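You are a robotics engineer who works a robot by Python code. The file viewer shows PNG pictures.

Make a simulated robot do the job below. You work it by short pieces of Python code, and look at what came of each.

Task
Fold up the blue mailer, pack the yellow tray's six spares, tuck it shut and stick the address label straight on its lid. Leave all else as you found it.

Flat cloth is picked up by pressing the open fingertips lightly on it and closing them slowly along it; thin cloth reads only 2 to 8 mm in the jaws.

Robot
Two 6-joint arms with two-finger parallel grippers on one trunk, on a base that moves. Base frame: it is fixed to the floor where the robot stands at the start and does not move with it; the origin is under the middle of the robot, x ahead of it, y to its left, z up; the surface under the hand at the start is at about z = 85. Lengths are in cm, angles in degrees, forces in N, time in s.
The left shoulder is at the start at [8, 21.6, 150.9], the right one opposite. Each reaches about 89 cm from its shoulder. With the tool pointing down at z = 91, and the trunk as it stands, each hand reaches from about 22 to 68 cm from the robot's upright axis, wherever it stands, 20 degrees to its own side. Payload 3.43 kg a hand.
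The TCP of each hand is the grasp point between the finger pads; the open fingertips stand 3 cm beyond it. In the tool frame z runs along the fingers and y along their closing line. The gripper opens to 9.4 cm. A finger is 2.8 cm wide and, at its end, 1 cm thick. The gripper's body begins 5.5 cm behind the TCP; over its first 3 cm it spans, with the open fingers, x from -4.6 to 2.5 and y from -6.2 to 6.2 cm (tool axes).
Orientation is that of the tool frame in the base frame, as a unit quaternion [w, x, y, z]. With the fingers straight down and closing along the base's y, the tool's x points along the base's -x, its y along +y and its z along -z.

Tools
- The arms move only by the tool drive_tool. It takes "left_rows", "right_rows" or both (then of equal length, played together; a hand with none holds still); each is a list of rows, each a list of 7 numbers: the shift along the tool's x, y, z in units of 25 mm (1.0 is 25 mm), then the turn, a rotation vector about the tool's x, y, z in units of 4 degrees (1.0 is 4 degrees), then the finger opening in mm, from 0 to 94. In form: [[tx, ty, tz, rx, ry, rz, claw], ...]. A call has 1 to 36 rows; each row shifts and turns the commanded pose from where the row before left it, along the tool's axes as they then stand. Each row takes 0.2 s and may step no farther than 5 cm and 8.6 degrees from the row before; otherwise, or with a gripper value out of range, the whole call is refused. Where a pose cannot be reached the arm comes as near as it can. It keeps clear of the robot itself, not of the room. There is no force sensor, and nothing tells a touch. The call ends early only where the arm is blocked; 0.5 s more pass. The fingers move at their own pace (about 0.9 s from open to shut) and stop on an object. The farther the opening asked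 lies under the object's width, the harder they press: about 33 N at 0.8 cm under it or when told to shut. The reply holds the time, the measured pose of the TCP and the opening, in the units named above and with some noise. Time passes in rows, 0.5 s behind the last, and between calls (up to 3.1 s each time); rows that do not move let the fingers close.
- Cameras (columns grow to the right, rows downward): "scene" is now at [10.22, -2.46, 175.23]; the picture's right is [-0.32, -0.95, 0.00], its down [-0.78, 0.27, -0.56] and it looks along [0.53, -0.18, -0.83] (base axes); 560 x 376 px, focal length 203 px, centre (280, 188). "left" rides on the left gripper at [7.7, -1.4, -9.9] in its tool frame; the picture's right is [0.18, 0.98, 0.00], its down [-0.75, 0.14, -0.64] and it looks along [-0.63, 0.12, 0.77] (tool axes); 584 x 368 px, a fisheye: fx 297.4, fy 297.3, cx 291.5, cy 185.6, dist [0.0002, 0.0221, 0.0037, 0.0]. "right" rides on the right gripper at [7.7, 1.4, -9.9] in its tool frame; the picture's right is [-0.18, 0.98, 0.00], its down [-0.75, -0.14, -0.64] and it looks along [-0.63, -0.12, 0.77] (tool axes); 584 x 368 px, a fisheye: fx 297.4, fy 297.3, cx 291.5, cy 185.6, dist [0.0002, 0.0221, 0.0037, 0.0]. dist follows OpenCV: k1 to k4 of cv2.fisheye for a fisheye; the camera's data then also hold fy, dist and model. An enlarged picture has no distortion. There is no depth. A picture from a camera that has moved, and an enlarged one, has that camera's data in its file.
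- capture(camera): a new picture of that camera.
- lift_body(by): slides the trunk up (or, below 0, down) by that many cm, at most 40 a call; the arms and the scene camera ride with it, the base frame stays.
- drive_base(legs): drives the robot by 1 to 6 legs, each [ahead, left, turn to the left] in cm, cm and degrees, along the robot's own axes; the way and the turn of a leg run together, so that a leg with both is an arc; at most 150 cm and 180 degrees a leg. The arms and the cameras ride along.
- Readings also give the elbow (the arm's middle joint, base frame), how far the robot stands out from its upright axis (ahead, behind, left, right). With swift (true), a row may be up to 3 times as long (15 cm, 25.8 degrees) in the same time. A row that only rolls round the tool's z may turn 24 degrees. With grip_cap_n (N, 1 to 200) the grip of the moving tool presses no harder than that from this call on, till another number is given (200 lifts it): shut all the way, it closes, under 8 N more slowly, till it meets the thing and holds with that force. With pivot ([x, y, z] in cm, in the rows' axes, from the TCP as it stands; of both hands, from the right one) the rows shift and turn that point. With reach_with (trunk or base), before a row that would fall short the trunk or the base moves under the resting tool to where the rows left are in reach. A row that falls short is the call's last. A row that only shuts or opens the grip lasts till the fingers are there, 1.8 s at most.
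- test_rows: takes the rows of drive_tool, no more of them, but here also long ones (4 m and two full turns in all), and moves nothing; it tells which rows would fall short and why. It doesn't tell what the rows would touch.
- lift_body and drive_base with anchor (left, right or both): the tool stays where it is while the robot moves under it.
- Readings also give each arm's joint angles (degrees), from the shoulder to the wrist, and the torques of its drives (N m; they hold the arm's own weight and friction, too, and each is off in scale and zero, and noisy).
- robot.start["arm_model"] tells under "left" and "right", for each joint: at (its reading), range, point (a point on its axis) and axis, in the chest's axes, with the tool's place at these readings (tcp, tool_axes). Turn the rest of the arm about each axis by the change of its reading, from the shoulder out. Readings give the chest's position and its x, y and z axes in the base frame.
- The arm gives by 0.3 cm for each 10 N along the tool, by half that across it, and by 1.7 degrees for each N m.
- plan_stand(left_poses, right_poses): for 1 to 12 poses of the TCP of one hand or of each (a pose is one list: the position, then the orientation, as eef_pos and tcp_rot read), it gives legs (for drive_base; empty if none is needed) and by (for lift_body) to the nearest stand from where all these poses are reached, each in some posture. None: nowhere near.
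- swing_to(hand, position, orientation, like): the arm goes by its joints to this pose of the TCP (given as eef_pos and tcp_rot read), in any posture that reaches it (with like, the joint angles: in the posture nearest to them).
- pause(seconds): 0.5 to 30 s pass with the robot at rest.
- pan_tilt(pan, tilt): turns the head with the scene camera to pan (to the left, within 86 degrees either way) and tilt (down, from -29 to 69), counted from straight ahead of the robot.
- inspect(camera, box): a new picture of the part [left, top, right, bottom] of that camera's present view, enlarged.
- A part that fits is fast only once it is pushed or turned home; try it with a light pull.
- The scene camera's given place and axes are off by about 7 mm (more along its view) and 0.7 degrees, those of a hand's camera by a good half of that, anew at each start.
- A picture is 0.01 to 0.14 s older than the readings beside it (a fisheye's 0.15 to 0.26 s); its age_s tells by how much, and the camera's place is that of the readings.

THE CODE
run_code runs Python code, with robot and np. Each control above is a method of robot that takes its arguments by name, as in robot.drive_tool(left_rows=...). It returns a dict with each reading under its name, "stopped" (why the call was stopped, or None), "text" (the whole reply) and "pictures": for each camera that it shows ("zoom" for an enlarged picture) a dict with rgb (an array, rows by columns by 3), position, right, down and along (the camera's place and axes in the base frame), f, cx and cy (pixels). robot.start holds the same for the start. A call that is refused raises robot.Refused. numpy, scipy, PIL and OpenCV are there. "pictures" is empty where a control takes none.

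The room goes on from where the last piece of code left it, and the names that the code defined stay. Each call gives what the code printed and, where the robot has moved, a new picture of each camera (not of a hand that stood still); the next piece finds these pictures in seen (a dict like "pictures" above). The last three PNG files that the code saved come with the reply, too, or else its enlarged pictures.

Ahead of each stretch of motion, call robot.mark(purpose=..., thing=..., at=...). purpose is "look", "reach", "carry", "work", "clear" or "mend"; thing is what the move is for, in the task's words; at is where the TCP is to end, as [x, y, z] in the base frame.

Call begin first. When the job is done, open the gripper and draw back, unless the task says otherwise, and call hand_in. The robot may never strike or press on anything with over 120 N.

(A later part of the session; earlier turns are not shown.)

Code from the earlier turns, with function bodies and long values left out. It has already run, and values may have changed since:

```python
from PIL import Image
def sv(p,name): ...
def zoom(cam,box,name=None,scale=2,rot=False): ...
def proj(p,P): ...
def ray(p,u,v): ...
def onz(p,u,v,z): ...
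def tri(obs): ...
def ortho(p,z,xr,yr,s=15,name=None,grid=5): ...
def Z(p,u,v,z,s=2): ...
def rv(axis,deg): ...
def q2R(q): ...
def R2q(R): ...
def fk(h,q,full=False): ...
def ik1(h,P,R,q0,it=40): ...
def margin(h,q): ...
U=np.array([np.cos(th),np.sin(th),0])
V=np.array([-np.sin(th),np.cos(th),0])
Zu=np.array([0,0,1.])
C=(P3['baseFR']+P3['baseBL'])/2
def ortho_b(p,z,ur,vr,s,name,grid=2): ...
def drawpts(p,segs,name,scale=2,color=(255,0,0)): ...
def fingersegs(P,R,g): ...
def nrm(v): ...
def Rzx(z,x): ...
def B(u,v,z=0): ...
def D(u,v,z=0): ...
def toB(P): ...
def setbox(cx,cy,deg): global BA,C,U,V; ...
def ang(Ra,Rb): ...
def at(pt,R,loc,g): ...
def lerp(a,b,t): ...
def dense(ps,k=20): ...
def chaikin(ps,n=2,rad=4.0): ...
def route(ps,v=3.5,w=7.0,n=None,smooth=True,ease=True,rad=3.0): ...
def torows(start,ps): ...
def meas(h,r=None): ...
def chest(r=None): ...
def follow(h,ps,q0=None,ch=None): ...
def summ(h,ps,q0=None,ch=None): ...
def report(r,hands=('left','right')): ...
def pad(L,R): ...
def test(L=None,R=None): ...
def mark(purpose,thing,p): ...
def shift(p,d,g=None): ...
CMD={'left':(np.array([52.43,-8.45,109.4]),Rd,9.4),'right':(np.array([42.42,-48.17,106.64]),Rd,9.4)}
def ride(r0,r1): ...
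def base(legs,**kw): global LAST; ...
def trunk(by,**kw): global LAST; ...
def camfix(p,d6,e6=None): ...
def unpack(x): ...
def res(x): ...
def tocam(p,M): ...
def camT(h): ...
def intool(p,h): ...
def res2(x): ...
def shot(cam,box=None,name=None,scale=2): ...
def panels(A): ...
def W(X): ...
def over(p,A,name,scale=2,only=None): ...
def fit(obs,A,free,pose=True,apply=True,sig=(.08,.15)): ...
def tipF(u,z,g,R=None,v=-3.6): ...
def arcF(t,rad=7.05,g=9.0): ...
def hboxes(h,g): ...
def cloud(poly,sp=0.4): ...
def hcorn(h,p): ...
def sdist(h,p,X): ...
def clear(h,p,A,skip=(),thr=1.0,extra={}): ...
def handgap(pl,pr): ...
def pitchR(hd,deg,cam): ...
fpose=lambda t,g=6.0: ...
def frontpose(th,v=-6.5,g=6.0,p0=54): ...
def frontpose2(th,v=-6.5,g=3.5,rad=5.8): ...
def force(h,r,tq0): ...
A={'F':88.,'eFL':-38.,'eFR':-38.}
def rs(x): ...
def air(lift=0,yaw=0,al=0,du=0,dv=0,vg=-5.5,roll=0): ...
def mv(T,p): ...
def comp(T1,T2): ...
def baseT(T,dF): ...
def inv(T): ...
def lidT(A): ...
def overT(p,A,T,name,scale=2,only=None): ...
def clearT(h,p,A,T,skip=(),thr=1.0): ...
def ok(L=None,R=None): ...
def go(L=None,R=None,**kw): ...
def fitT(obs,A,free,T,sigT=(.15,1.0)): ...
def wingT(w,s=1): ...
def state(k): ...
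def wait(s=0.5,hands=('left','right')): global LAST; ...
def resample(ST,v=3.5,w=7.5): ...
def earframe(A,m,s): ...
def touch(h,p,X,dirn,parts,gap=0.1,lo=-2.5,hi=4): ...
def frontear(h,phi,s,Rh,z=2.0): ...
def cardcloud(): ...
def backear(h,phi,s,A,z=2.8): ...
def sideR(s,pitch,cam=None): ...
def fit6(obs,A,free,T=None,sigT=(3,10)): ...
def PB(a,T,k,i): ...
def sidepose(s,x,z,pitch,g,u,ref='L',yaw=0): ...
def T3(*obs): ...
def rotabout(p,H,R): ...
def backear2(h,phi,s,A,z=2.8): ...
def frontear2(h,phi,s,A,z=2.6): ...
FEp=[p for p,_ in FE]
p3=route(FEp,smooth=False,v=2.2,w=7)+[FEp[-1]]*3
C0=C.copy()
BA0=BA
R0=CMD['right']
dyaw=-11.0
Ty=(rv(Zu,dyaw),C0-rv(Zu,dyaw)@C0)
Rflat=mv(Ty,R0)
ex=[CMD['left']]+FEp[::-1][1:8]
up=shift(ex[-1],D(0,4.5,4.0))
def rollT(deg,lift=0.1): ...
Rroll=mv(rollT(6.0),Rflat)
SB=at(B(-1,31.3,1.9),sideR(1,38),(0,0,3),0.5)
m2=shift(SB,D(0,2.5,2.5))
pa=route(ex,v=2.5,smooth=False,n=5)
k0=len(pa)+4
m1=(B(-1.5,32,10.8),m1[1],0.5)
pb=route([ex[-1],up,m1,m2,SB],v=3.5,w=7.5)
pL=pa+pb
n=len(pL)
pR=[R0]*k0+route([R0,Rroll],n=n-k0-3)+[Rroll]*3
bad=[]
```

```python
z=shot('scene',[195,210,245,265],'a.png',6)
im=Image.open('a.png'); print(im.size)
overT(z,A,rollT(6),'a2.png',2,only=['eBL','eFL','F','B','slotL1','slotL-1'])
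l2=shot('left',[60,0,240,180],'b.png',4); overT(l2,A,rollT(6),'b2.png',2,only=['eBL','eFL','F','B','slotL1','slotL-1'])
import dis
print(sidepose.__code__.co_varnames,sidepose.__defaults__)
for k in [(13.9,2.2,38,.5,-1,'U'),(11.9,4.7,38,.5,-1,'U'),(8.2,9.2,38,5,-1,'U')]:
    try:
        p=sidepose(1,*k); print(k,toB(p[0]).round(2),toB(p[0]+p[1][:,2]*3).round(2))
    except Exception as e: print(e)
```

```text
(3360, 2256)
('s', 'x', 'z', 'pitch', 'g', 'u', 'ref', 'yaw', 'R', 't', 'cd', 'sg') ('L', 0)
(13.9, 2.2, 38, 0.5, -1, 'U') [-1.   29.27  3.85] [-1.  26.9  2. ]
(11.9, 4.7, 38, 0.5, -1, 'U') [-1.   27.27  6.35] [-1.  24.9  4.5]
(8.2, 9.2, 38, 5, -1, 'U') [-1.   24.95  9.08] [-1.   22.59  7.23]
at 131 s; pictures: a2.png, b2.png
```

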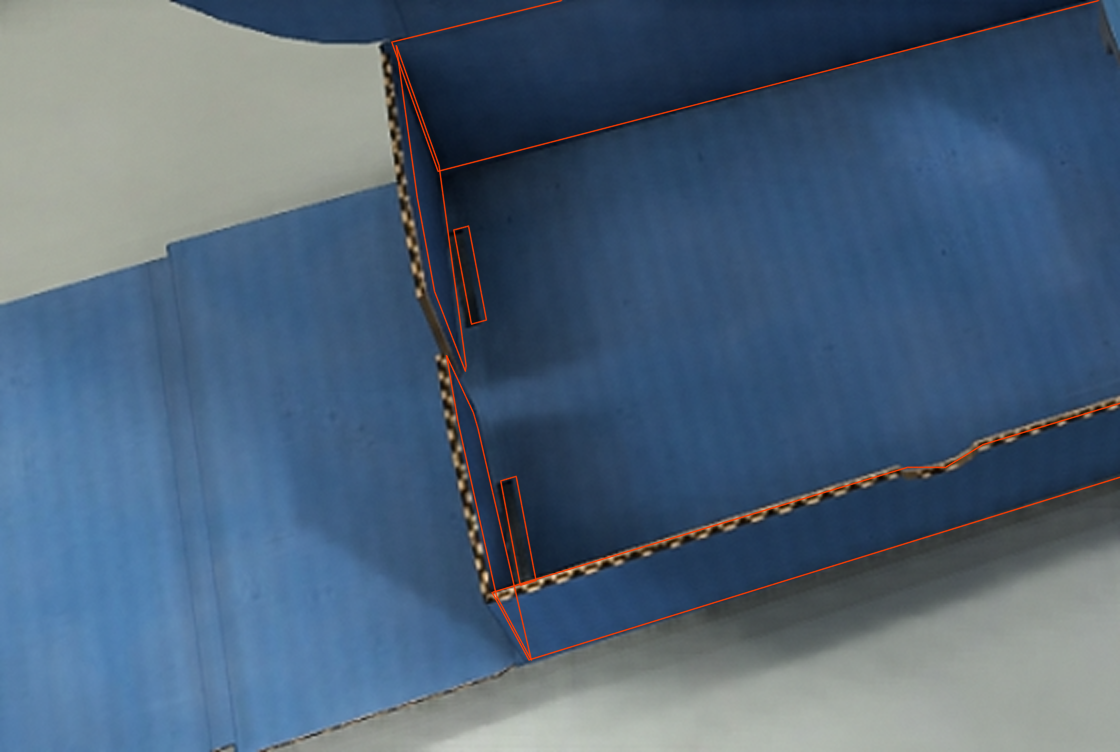

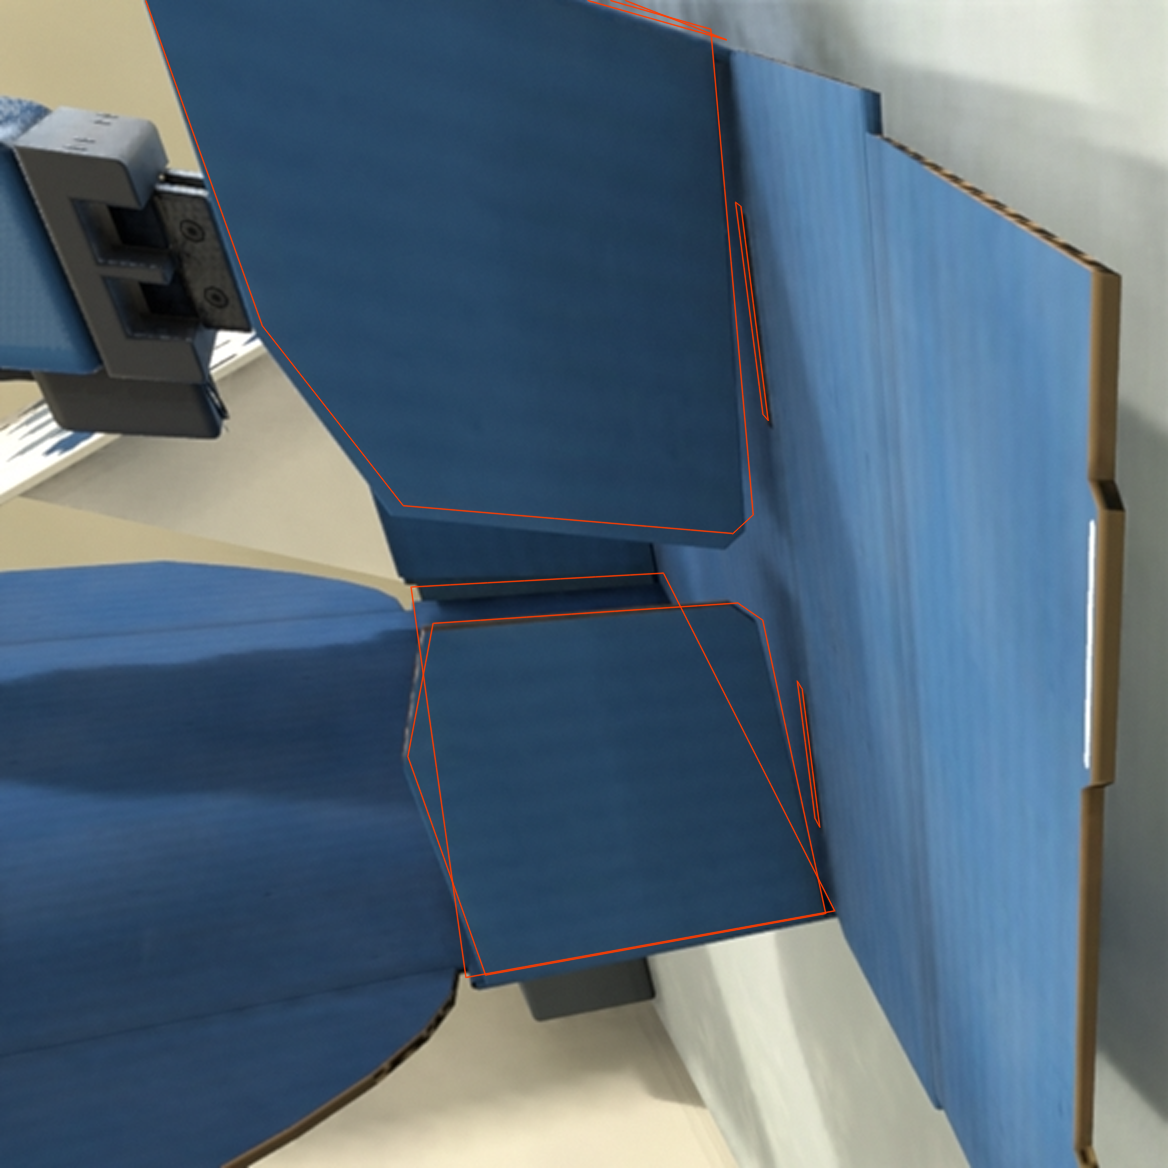

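```python
KF=[sidepose(1,13.9,2.2,38,.5,-1,'U'),sidepose(1,11.9,4.7,38,.5,-1,'U'),sidepose(1,8.2,9.2,38,5,-1,'U'),sidepose(1,5.4,5.4,40,6.8,-.7),sidepose(1,2.2,5.6,53,6.6,-.5),sidepose(1,0.2,5.8,70,6.2,-.5)]
pL=route([CMD['left']]+KF,v=1.6,w=4.5,rad=0.8)
n=len(pL); print(n)
Rdn=mv(rollT(0,0.0),Rflat)
pR=[Rroll]*4+route([Rroll,Rdn],n=5); pR+= [Rdn]*(n-len(pR))
summ('left',pL)
for i,(a,b) in enumerate(zip(pL,pR)):
    Tb=(b[1]@Rflat[1].T,b[0]-b[1]@Rflat[1].T@Rflat[0])
    print(i,toB(a[0]).round(1),round(a[2],1),clearT('left',a,A,Tb,skip=('oL','sL','iL'),thr=0.8),round(handgap(a,b),1))
test(pL,pR)
```

```text
19
left 19 rows err 0.01 margin 6@7 dq 5 elbowz 111 wristz 101 minJ6 100 q@ [  28.   11.   76.   47. -109.  -20.] qend [  -3.    4.   98.   20. -100.    8.]
0 [-1.  33.   3.8] 0.5 [] 39.1
1 [-1.  31.7  3.8] 0.5 [] 37.8
2 [-1.  30.1  4. ] 0.5 [] 36.2
3 [-1.  28.7  4.7] 0.5 [] 34.7
4 [-1.  27.6  5.9] 0.7 [] 33.2
5 [-1.  26.6  7.1] 1.9 [] 31.3
6 [-1.  25.5  8.3] 3.7 [] 29.1
7 [-1.  24.2  9.1] 5.0 [] 26.9
8 [-0.9 22.6  9.4] 5.6 [] 25.0
9 [-0.8 21.   9.6] 6.1 [] 23.3
10 [-0.7 19.5  9.8] 6.5 [] 21.6
11 [-0.7 17.9  9.9] 6.7 [] 19.8
12 [-0.6 16.3 10. ] 6.7 [] 18.2
13 [-0.5 15.  10. ] 6.6 [] 16.9
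14 [-0.5 13.9  9.9] 6.5 [] 15.8
15 [-0.5 13.   9.9] 6.4 [] 15.0
16 [-0.5 12.2  9.8] 6.3 [] 14.4
17 [-0.5 11.5  9.7] 6.2 ['eFL/f+ 0.54', 'eBL/f+ 0.54'] 13.9
18 [-0.5 11.2  9.7] 6.2 ['eFL/f+ 0.32', 'eBL/f+ 0.34'] 13.6
every row is in reach
at 131 s; pictures: scene
```

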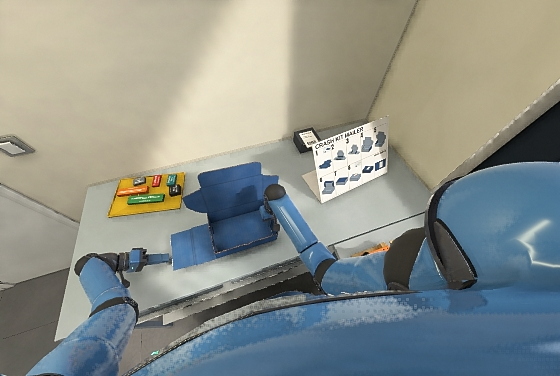

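```python
mark('work','left side wall of the mailer',pL[-1][0])
go(pL,pR)
z=shot('scene',[170,160,300,290],'a.png',6)
l=shot('left',None,'b.png',2); over(l,A,'b2.png',2,only=['eBL','eFL','F','B','slotL1','slotL-1','base'])
```

```text
left B [-0.32 11.16  9.82] dev [ 0.18 -0.01  0.14] rot 0.2 open 6.28 tq [-3.2  10.1   7.48  0.47  0.    0.14]
right B [ -0.65 -12.52   5.22] dev [ 0.09 -0.19 -0.08] rot 0.2 open 1.31 tq [-0.57 10.43  8.18  0.31  0.16 -0.03]
at 135 s; pictures: scene, right, left, b2.png
```

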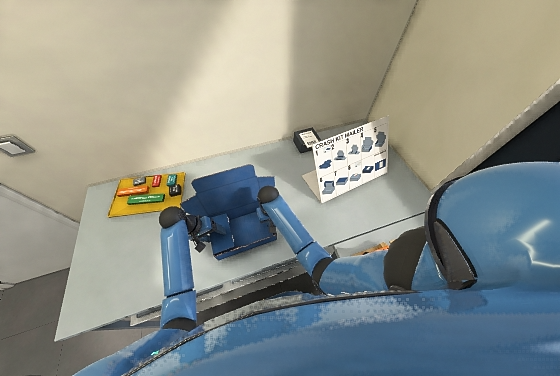

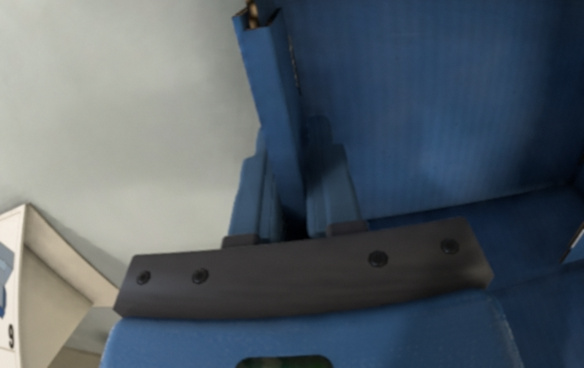

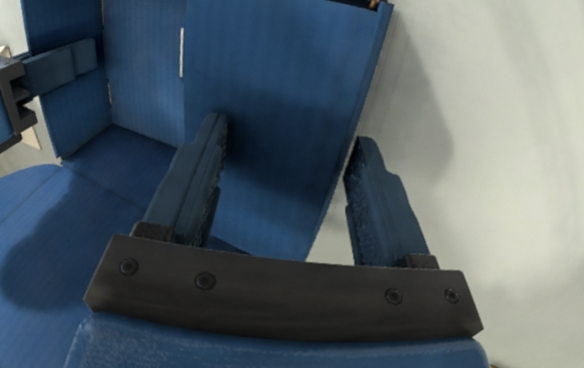

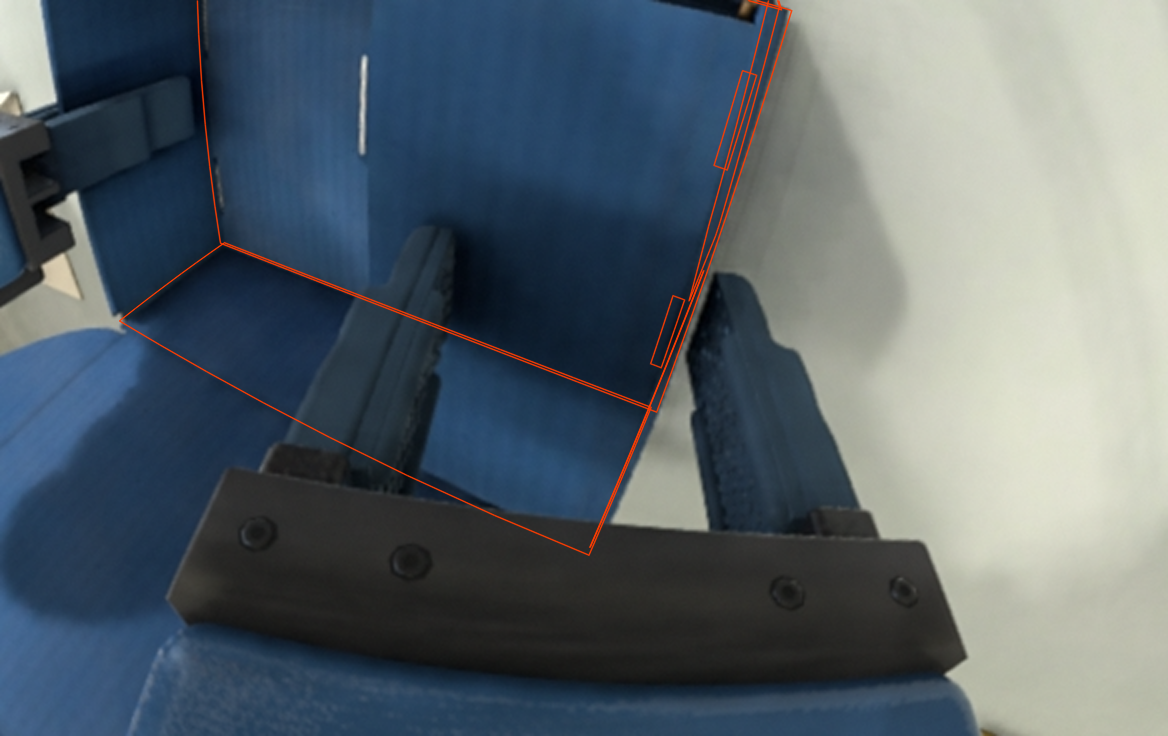

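```python
A.update(oL=90,sL=55,iL=35)
z=shot('scene',[190,200,280,270],'a.png',6)
over(z,A,'a2.png',2,only=['F','B','iL','base'])
r_=shot('right',[400,0,584,300],'b.png',3)
over(r_,A,'b2.png',1,only=['F','B','iL','base'])
```

```text
at 135 s; pictures: a2.png, b.png, b2.png
```

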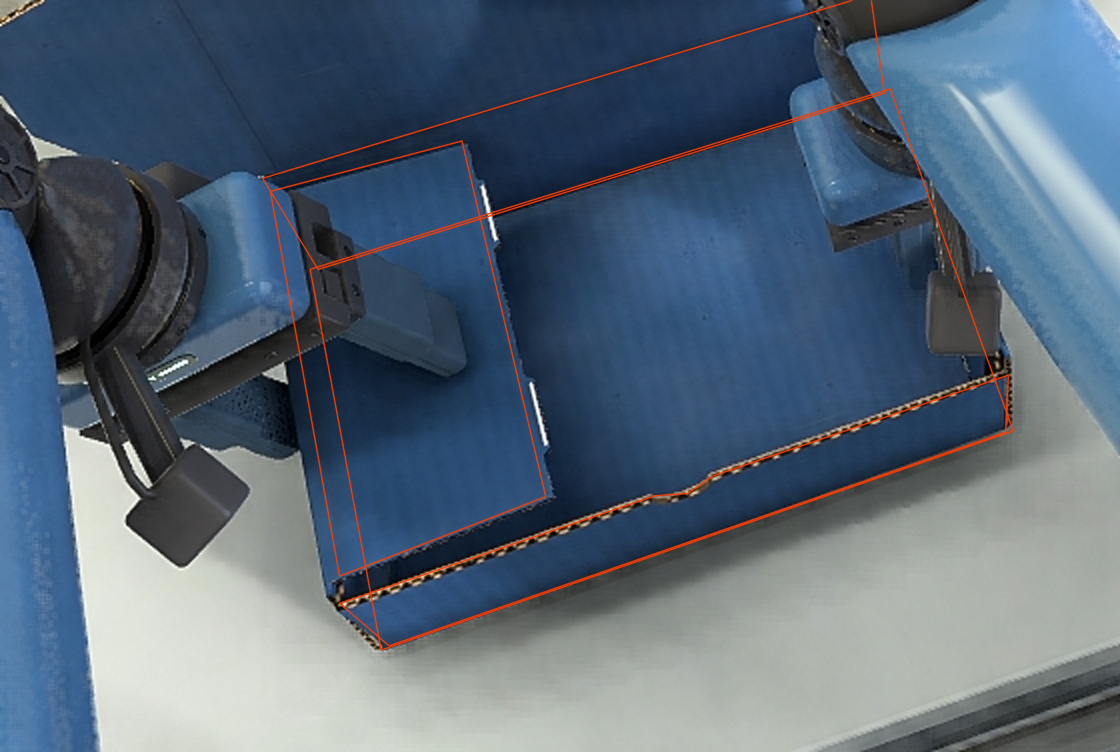

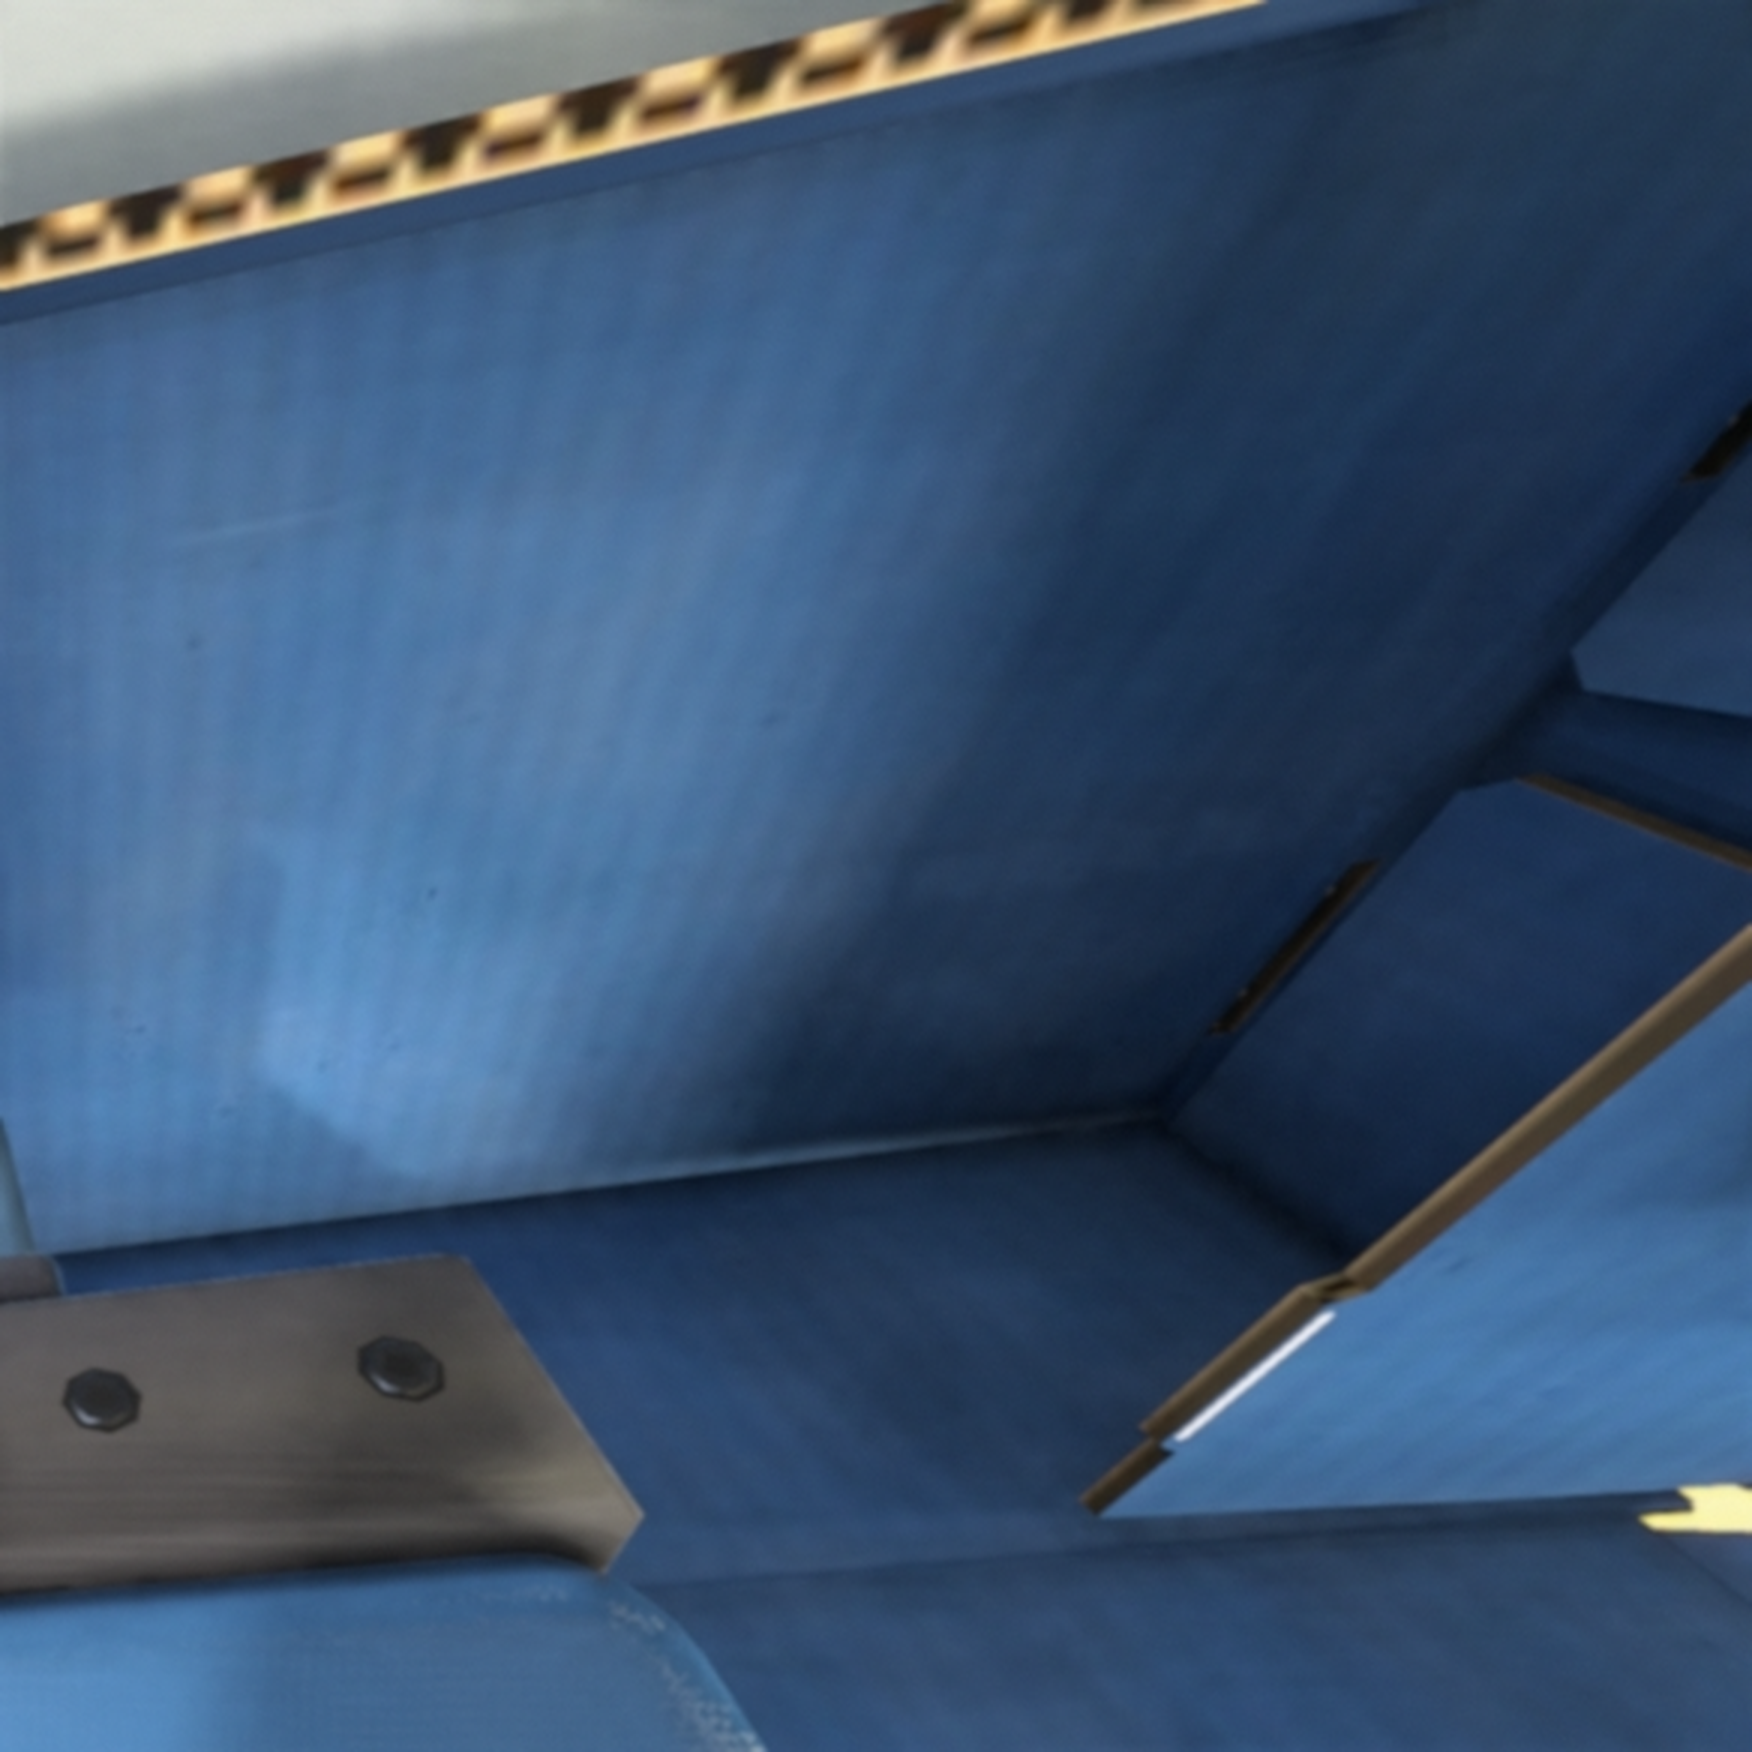

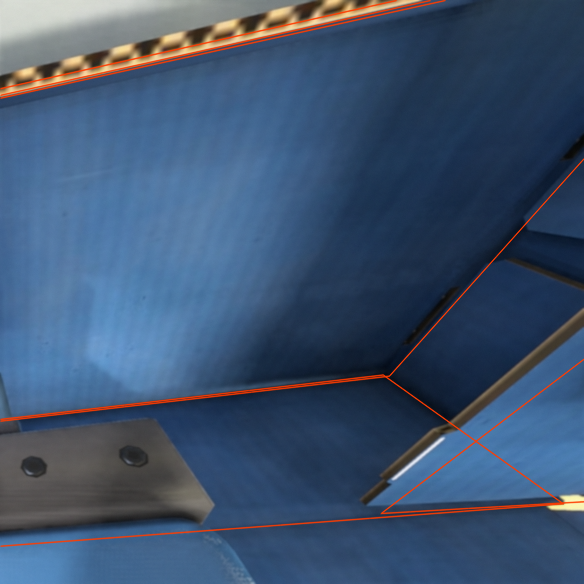

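```python
KF=[sidepose(1,0.3,4.9,87,5.6,-.5),sidepose(1,0.35,3.2,90,4.6,-.5),sidepose(1,0.35,2.1,90,3.3,-.5),sidepose(1,0.35,2.0,90,2.2,-.5)]
for k in KF: print(toB(k[0]).round(2),k[2])
pin=(B(-.5,12.55,5.05),KF[-1][1],1.2)
tl=rotabout((pin[0],pin[1],0.3),B(-.5,12.5,8),rv(U,6))
print(toB(tl[0]), toB(tl[0]+tl[1][:,2]*3))
pL=route([CMD['left']]+KF+[pin],v=0.9,w=4.0,rad=0.5)
pL+=route([pin,tl],n=4)+[tl]*2
print(len(pL)); summ('left',pL)
mark('work','left inner wall of the mailer',tl[0])
go(pL,None)
l=shot('left',None,'b.png',2)
r_=shot('right',[440,60,584,220],'a.png',2)
```

```text
[-0.5  10.51  8.04] 5.6
[-0.5 10.9  6.2] 4.6
[-0.5  11.55  5.1 ] 3.3
[-0.5 12.1  5. ] 2.2
[-0.5  12.86  5.07] [-0.5  13.17  2.09]
16
left 16 rows err 0.01 margin 15@0 dq 4 elbowz 111 wristz 111 minJ6 95 q@ [  -4.    4.   98.   19. -100.    8.] qend [-14.   6.  90.  -6. -97.  14.]
left B [-0.32 12.36  5.97] dev [ 0.18 -0.5   0.9 ] rot 3.8 open 2.08 tq [ 1.16  5.06  2.25 -3.65 -0.5   0.11]
at 138 s; pictures: scene, left, a.png
```

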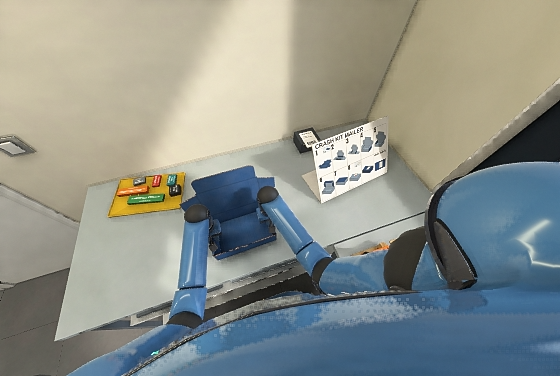

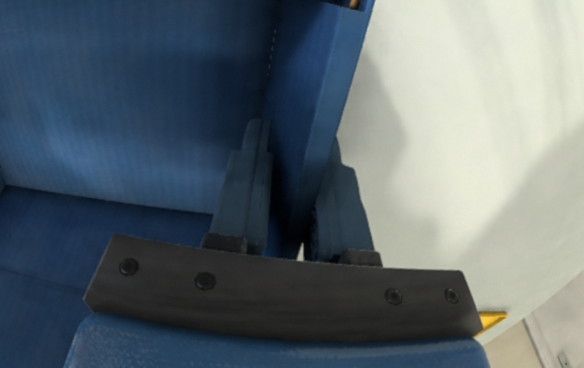

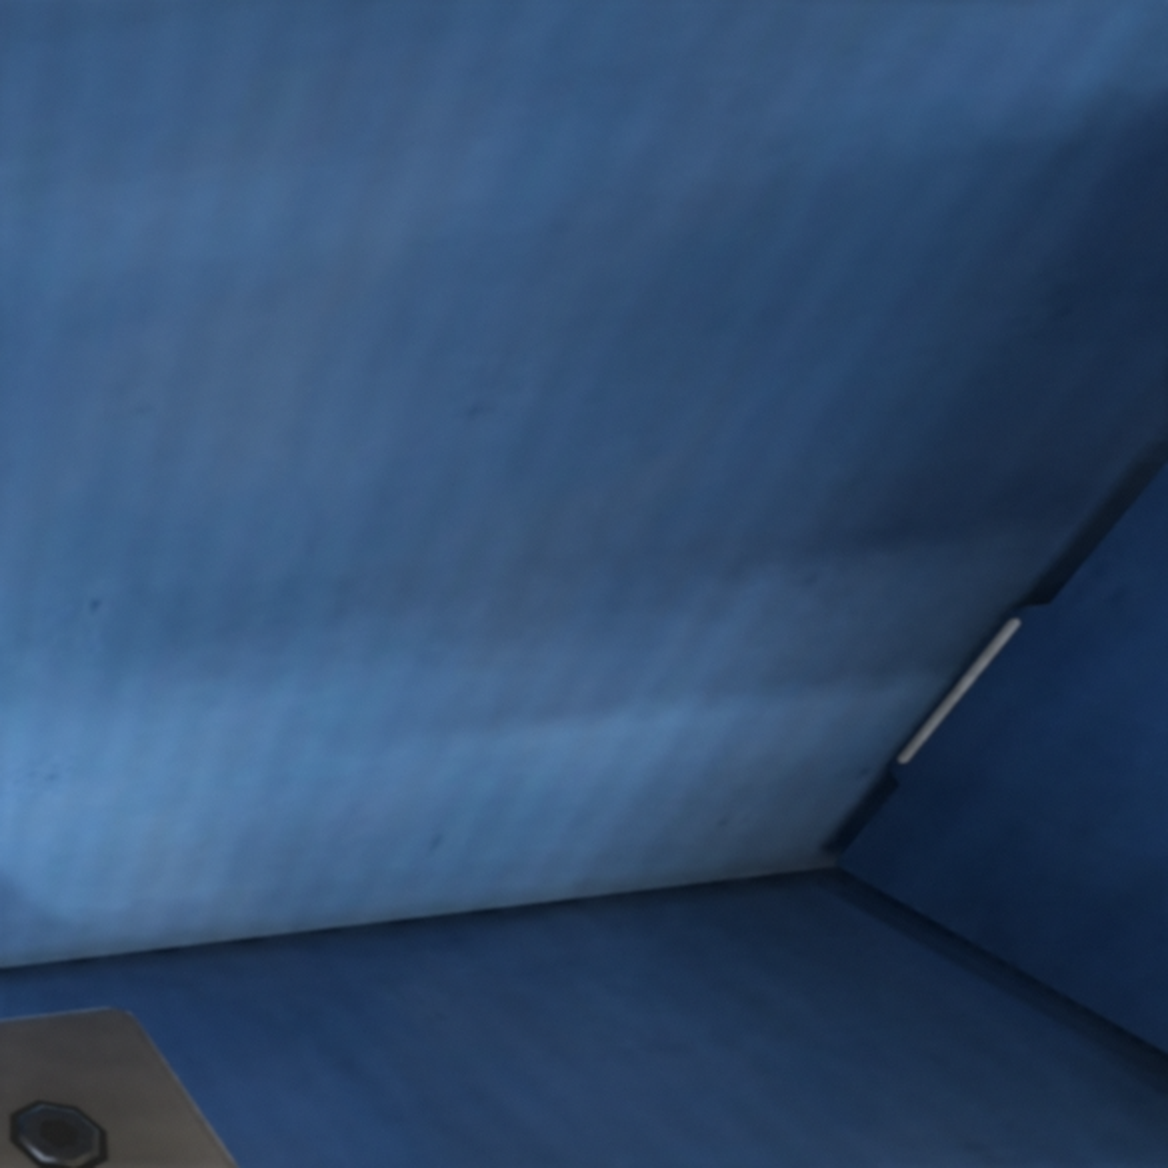

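```python
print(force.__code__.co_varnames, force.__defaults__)
try: print(force('left'))
except Exception as e: print(e)
l=shot('left',[200,0,420,260],'b.png',2)
over(l,A,'b2.png',2,only=['slotL1','slotL-1','base'])
over(r_,A,'a2.png',2,only=['slotL1','slotL-1','base'])
```

```text
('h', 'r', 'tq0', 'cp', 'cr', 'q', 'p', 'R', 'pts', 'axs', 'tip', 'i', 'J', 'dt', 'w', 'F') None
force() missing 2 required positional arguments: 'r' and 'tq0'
at 138 s; pictures: b.png, b2.png, a2.png
```

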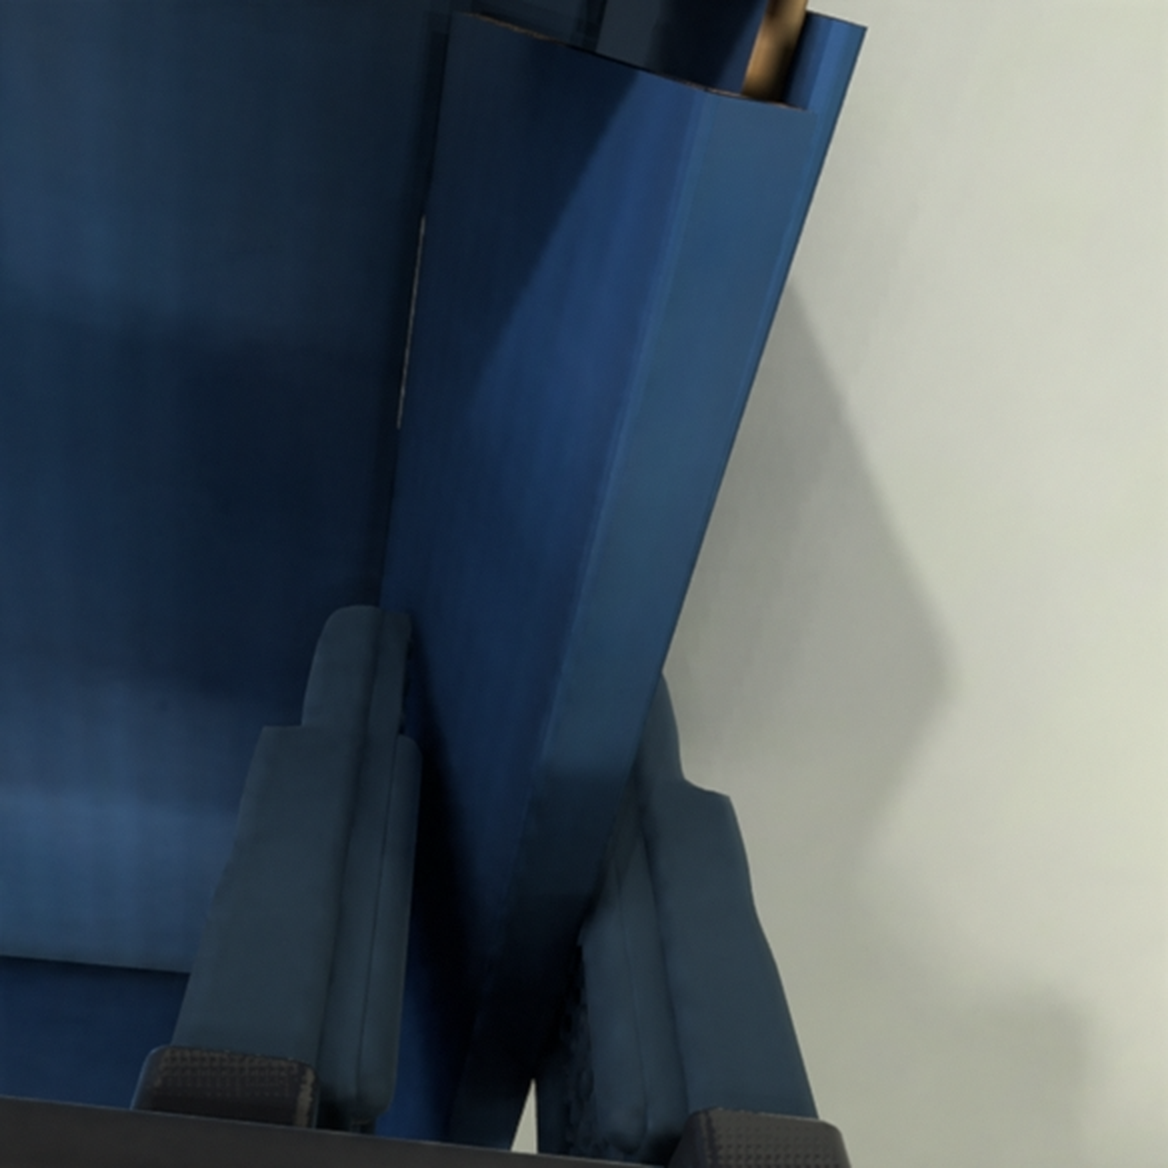

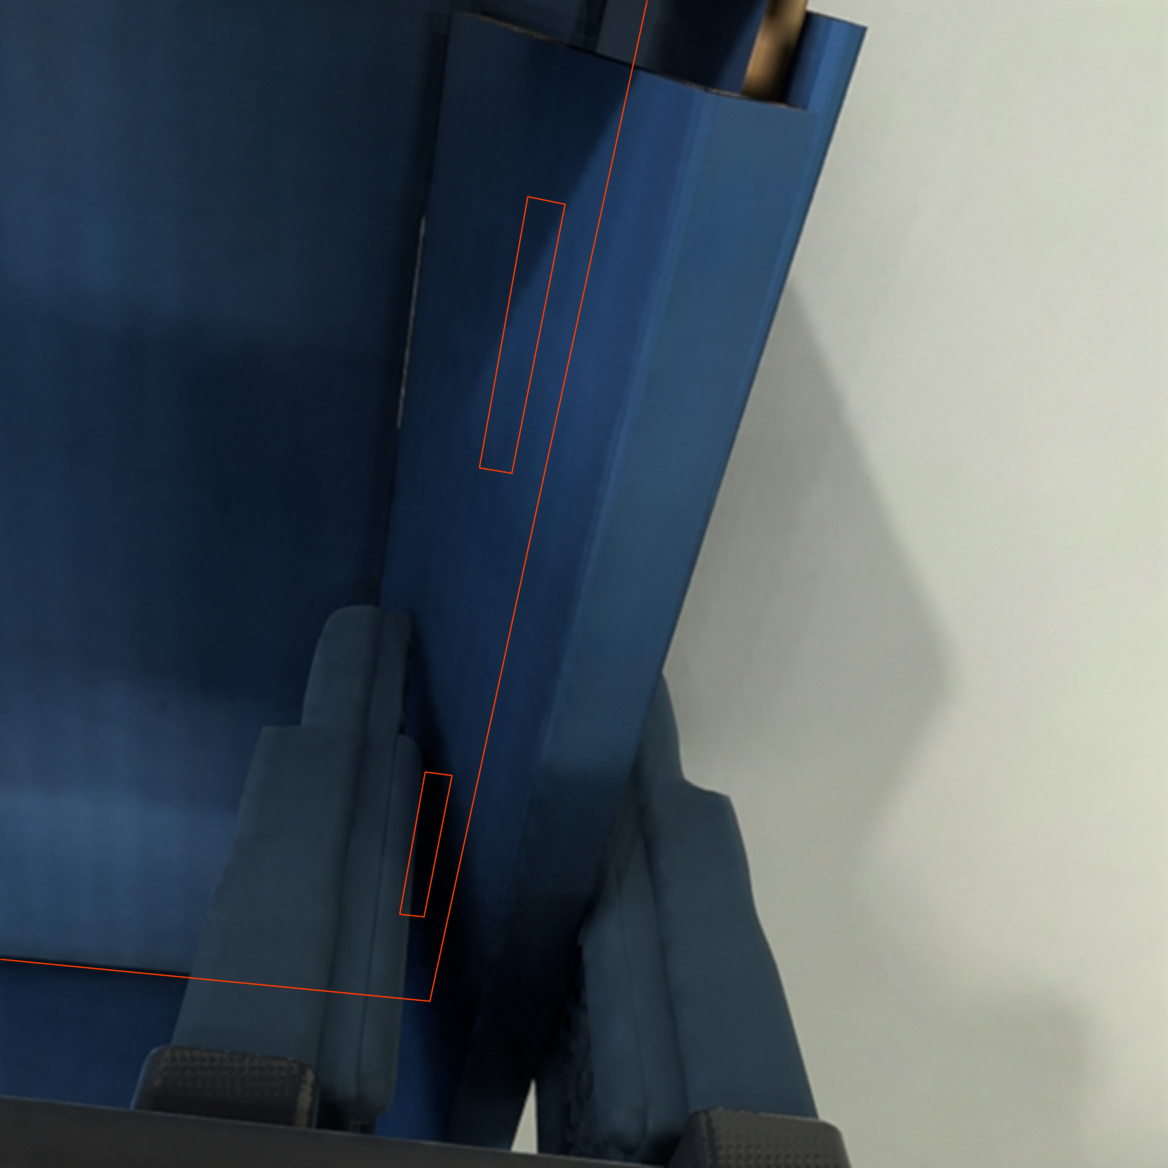

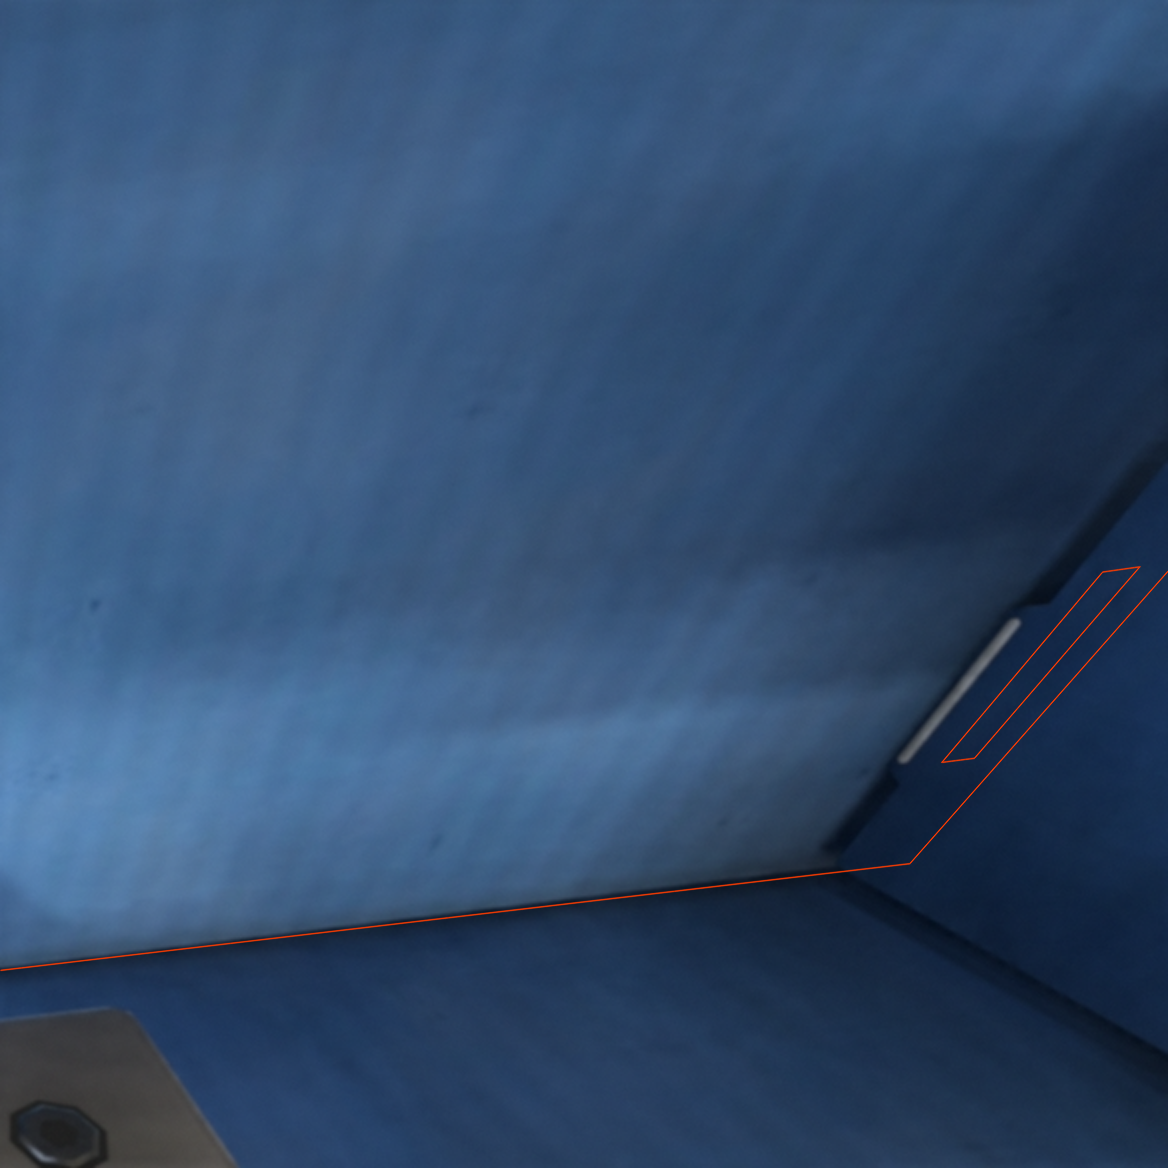

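```python
t2=shift(tl,D(0,0,1.05))
mark('mend','left inner wall of the mailer',t2[0])
go(route([CMD['left'],t2],n=3)+[t2],None)
l=shot('left',[200,0,420,260],'b.png',1); over(l,A,'b2.png',1,only=['slotL1','slotL-1','base'])
r_=shot('right',[440,60,584,220],'a.png',1); over(r_,A,'a2.png',1,only=['slotL1','slotL-1','base'])
```

```text
left B [-0.46 12.77  6.2 ] dev [ 0.04 -0.09  0.08] rot 1.2 open 1.43 tq [-2.13  8.86  6.42 -1.37 -0.59 -0.01]
at 140 s; pictures: scene, left, b2.png, a.png, a2.png
```

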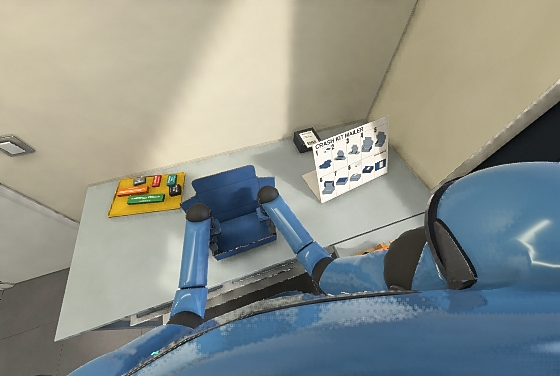

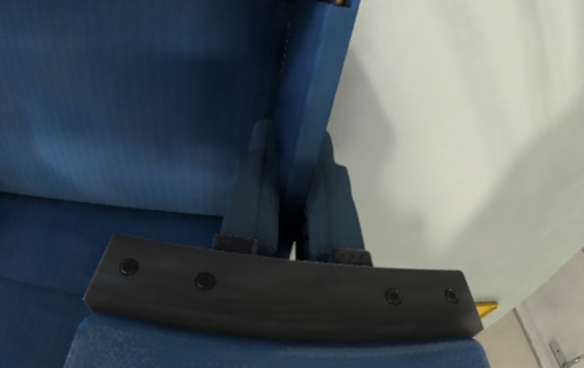

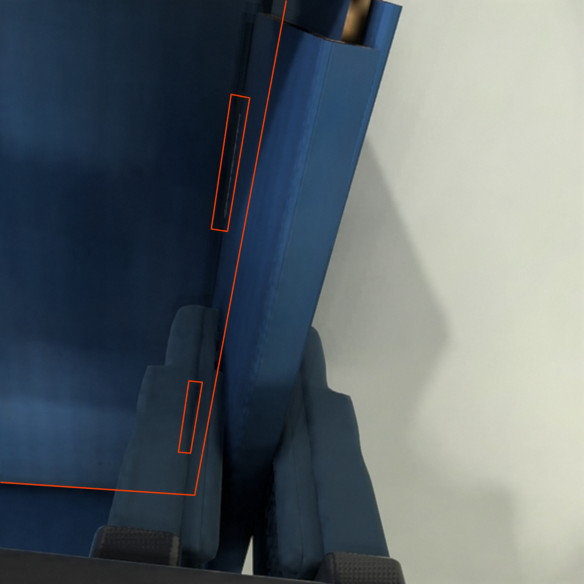

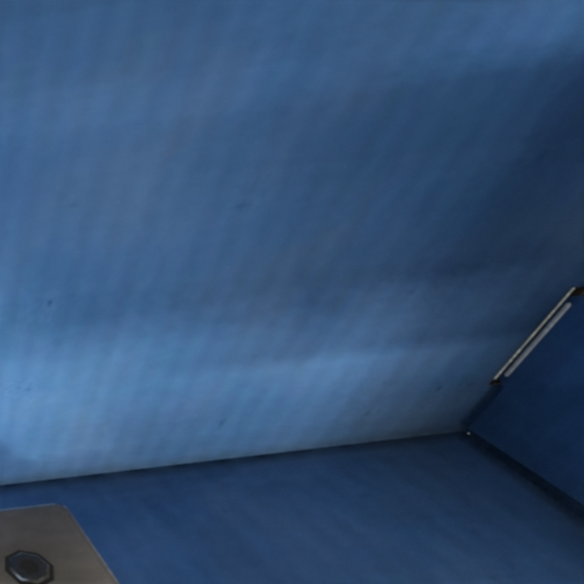

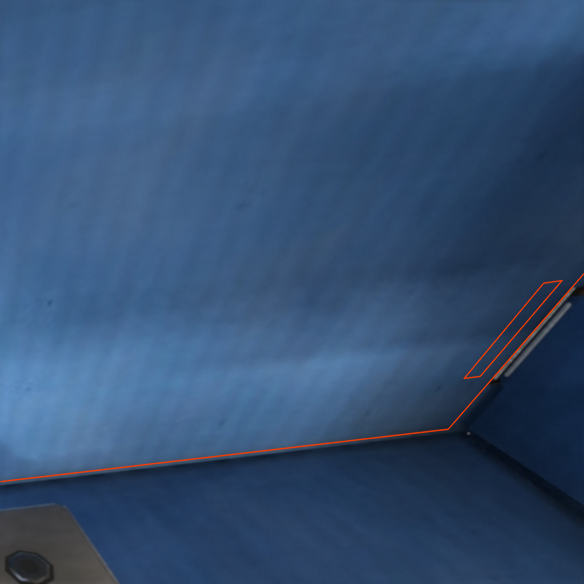

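```python
Rv=KF[-1][1]
d1=(B(-.5,12.6,5.55),Rv,0.3)
d2=(B(-.5,12.6,5.6),Rv,3.0)
d3=(B(-.5,12.6,11.7),Rv,3.0)
d4=(B(-.2,14.4,12.0),Rv,3.0)
d5=(B(-.2,14.45,10.65),Rv,3.0)
pL=route([CMD['left'],d1],n=2)+[d2,d2]+route([d2,d3,d4],v=2.5,rad=0.6)+route([d4,d5],n=3)+[d5]
summ('left',pL); print(len(pL))
mark('work','left inner wall of the mailer',d5[0])
go(pL,None)
l=shot('left',[200,0,420,260],'b.png',1)
r_=shot('right',[440,60,584,220],'a.png',1); over(r_,A,'a2.png',1,only=['slotL1','slotL-1','base'])
```

```text
left 13 rows err 0.01 margin 7@8 dq 4 elbowz 111 wristz 111 minJ6 96 q@ [  -9.    6.  102.   -0. -108.    9.] qend [  -9.    5.  100.   -0. -105.    9.]
13
left B [-0.02 14.37 11.22] dev [ 0.18 -0.08  0.57] rot 0.5 open 3.0 tq [-1.52  7.26  4.43 -0.3  -0.02  0.13]
at 143 s; pictures: scene, left, b.png, a.png, a2.png
```

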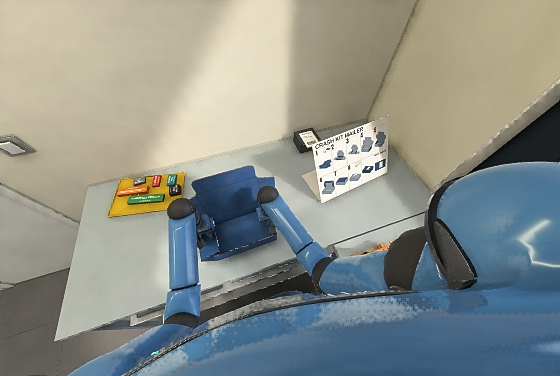

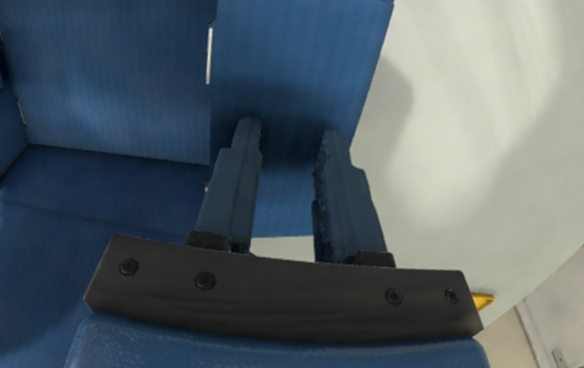

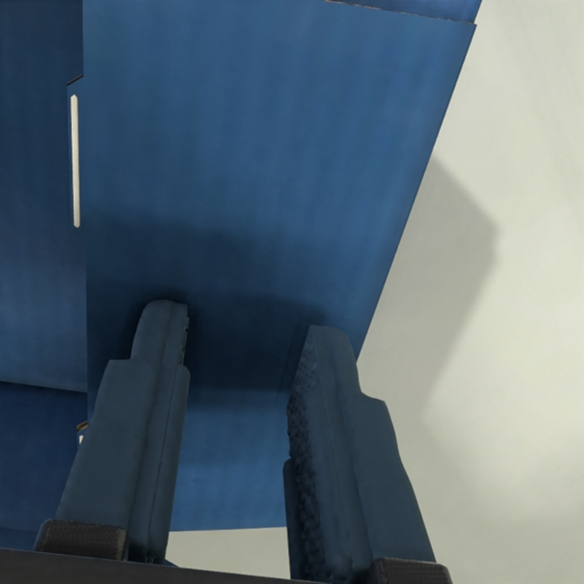

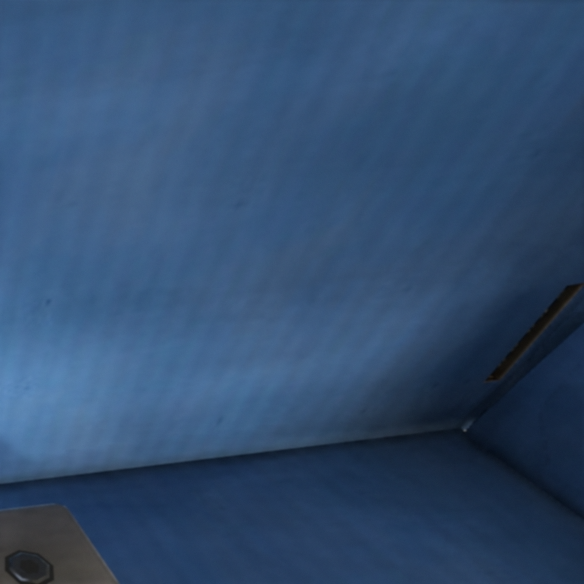

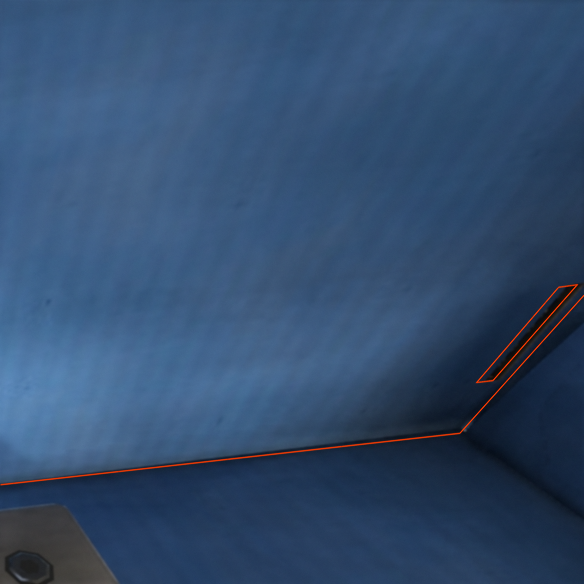

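```python
z=shot('scene',[180,200,260,275],'a.png',2)
A2=dict(A); A2.update(oL=62,sL=55,iL=66)
over(z,A2,'a2.png',2,only=['F','B','iL','oL','base','eFL','eBL'])
l=shot('left',None,'b.png',2); over(l,A2,'b2.png',2,only=['F','B','iL','oL','sL','base','eFL','eBL'])
r_=shot('right',[400,0,584,300],'c.png',1); over(r_,A2,'c2.png',2,only=['F','B','iL','base','eFL','eBL'])
```

```text
at 143 s; pictures: b2.png, c.png, c2.png
```

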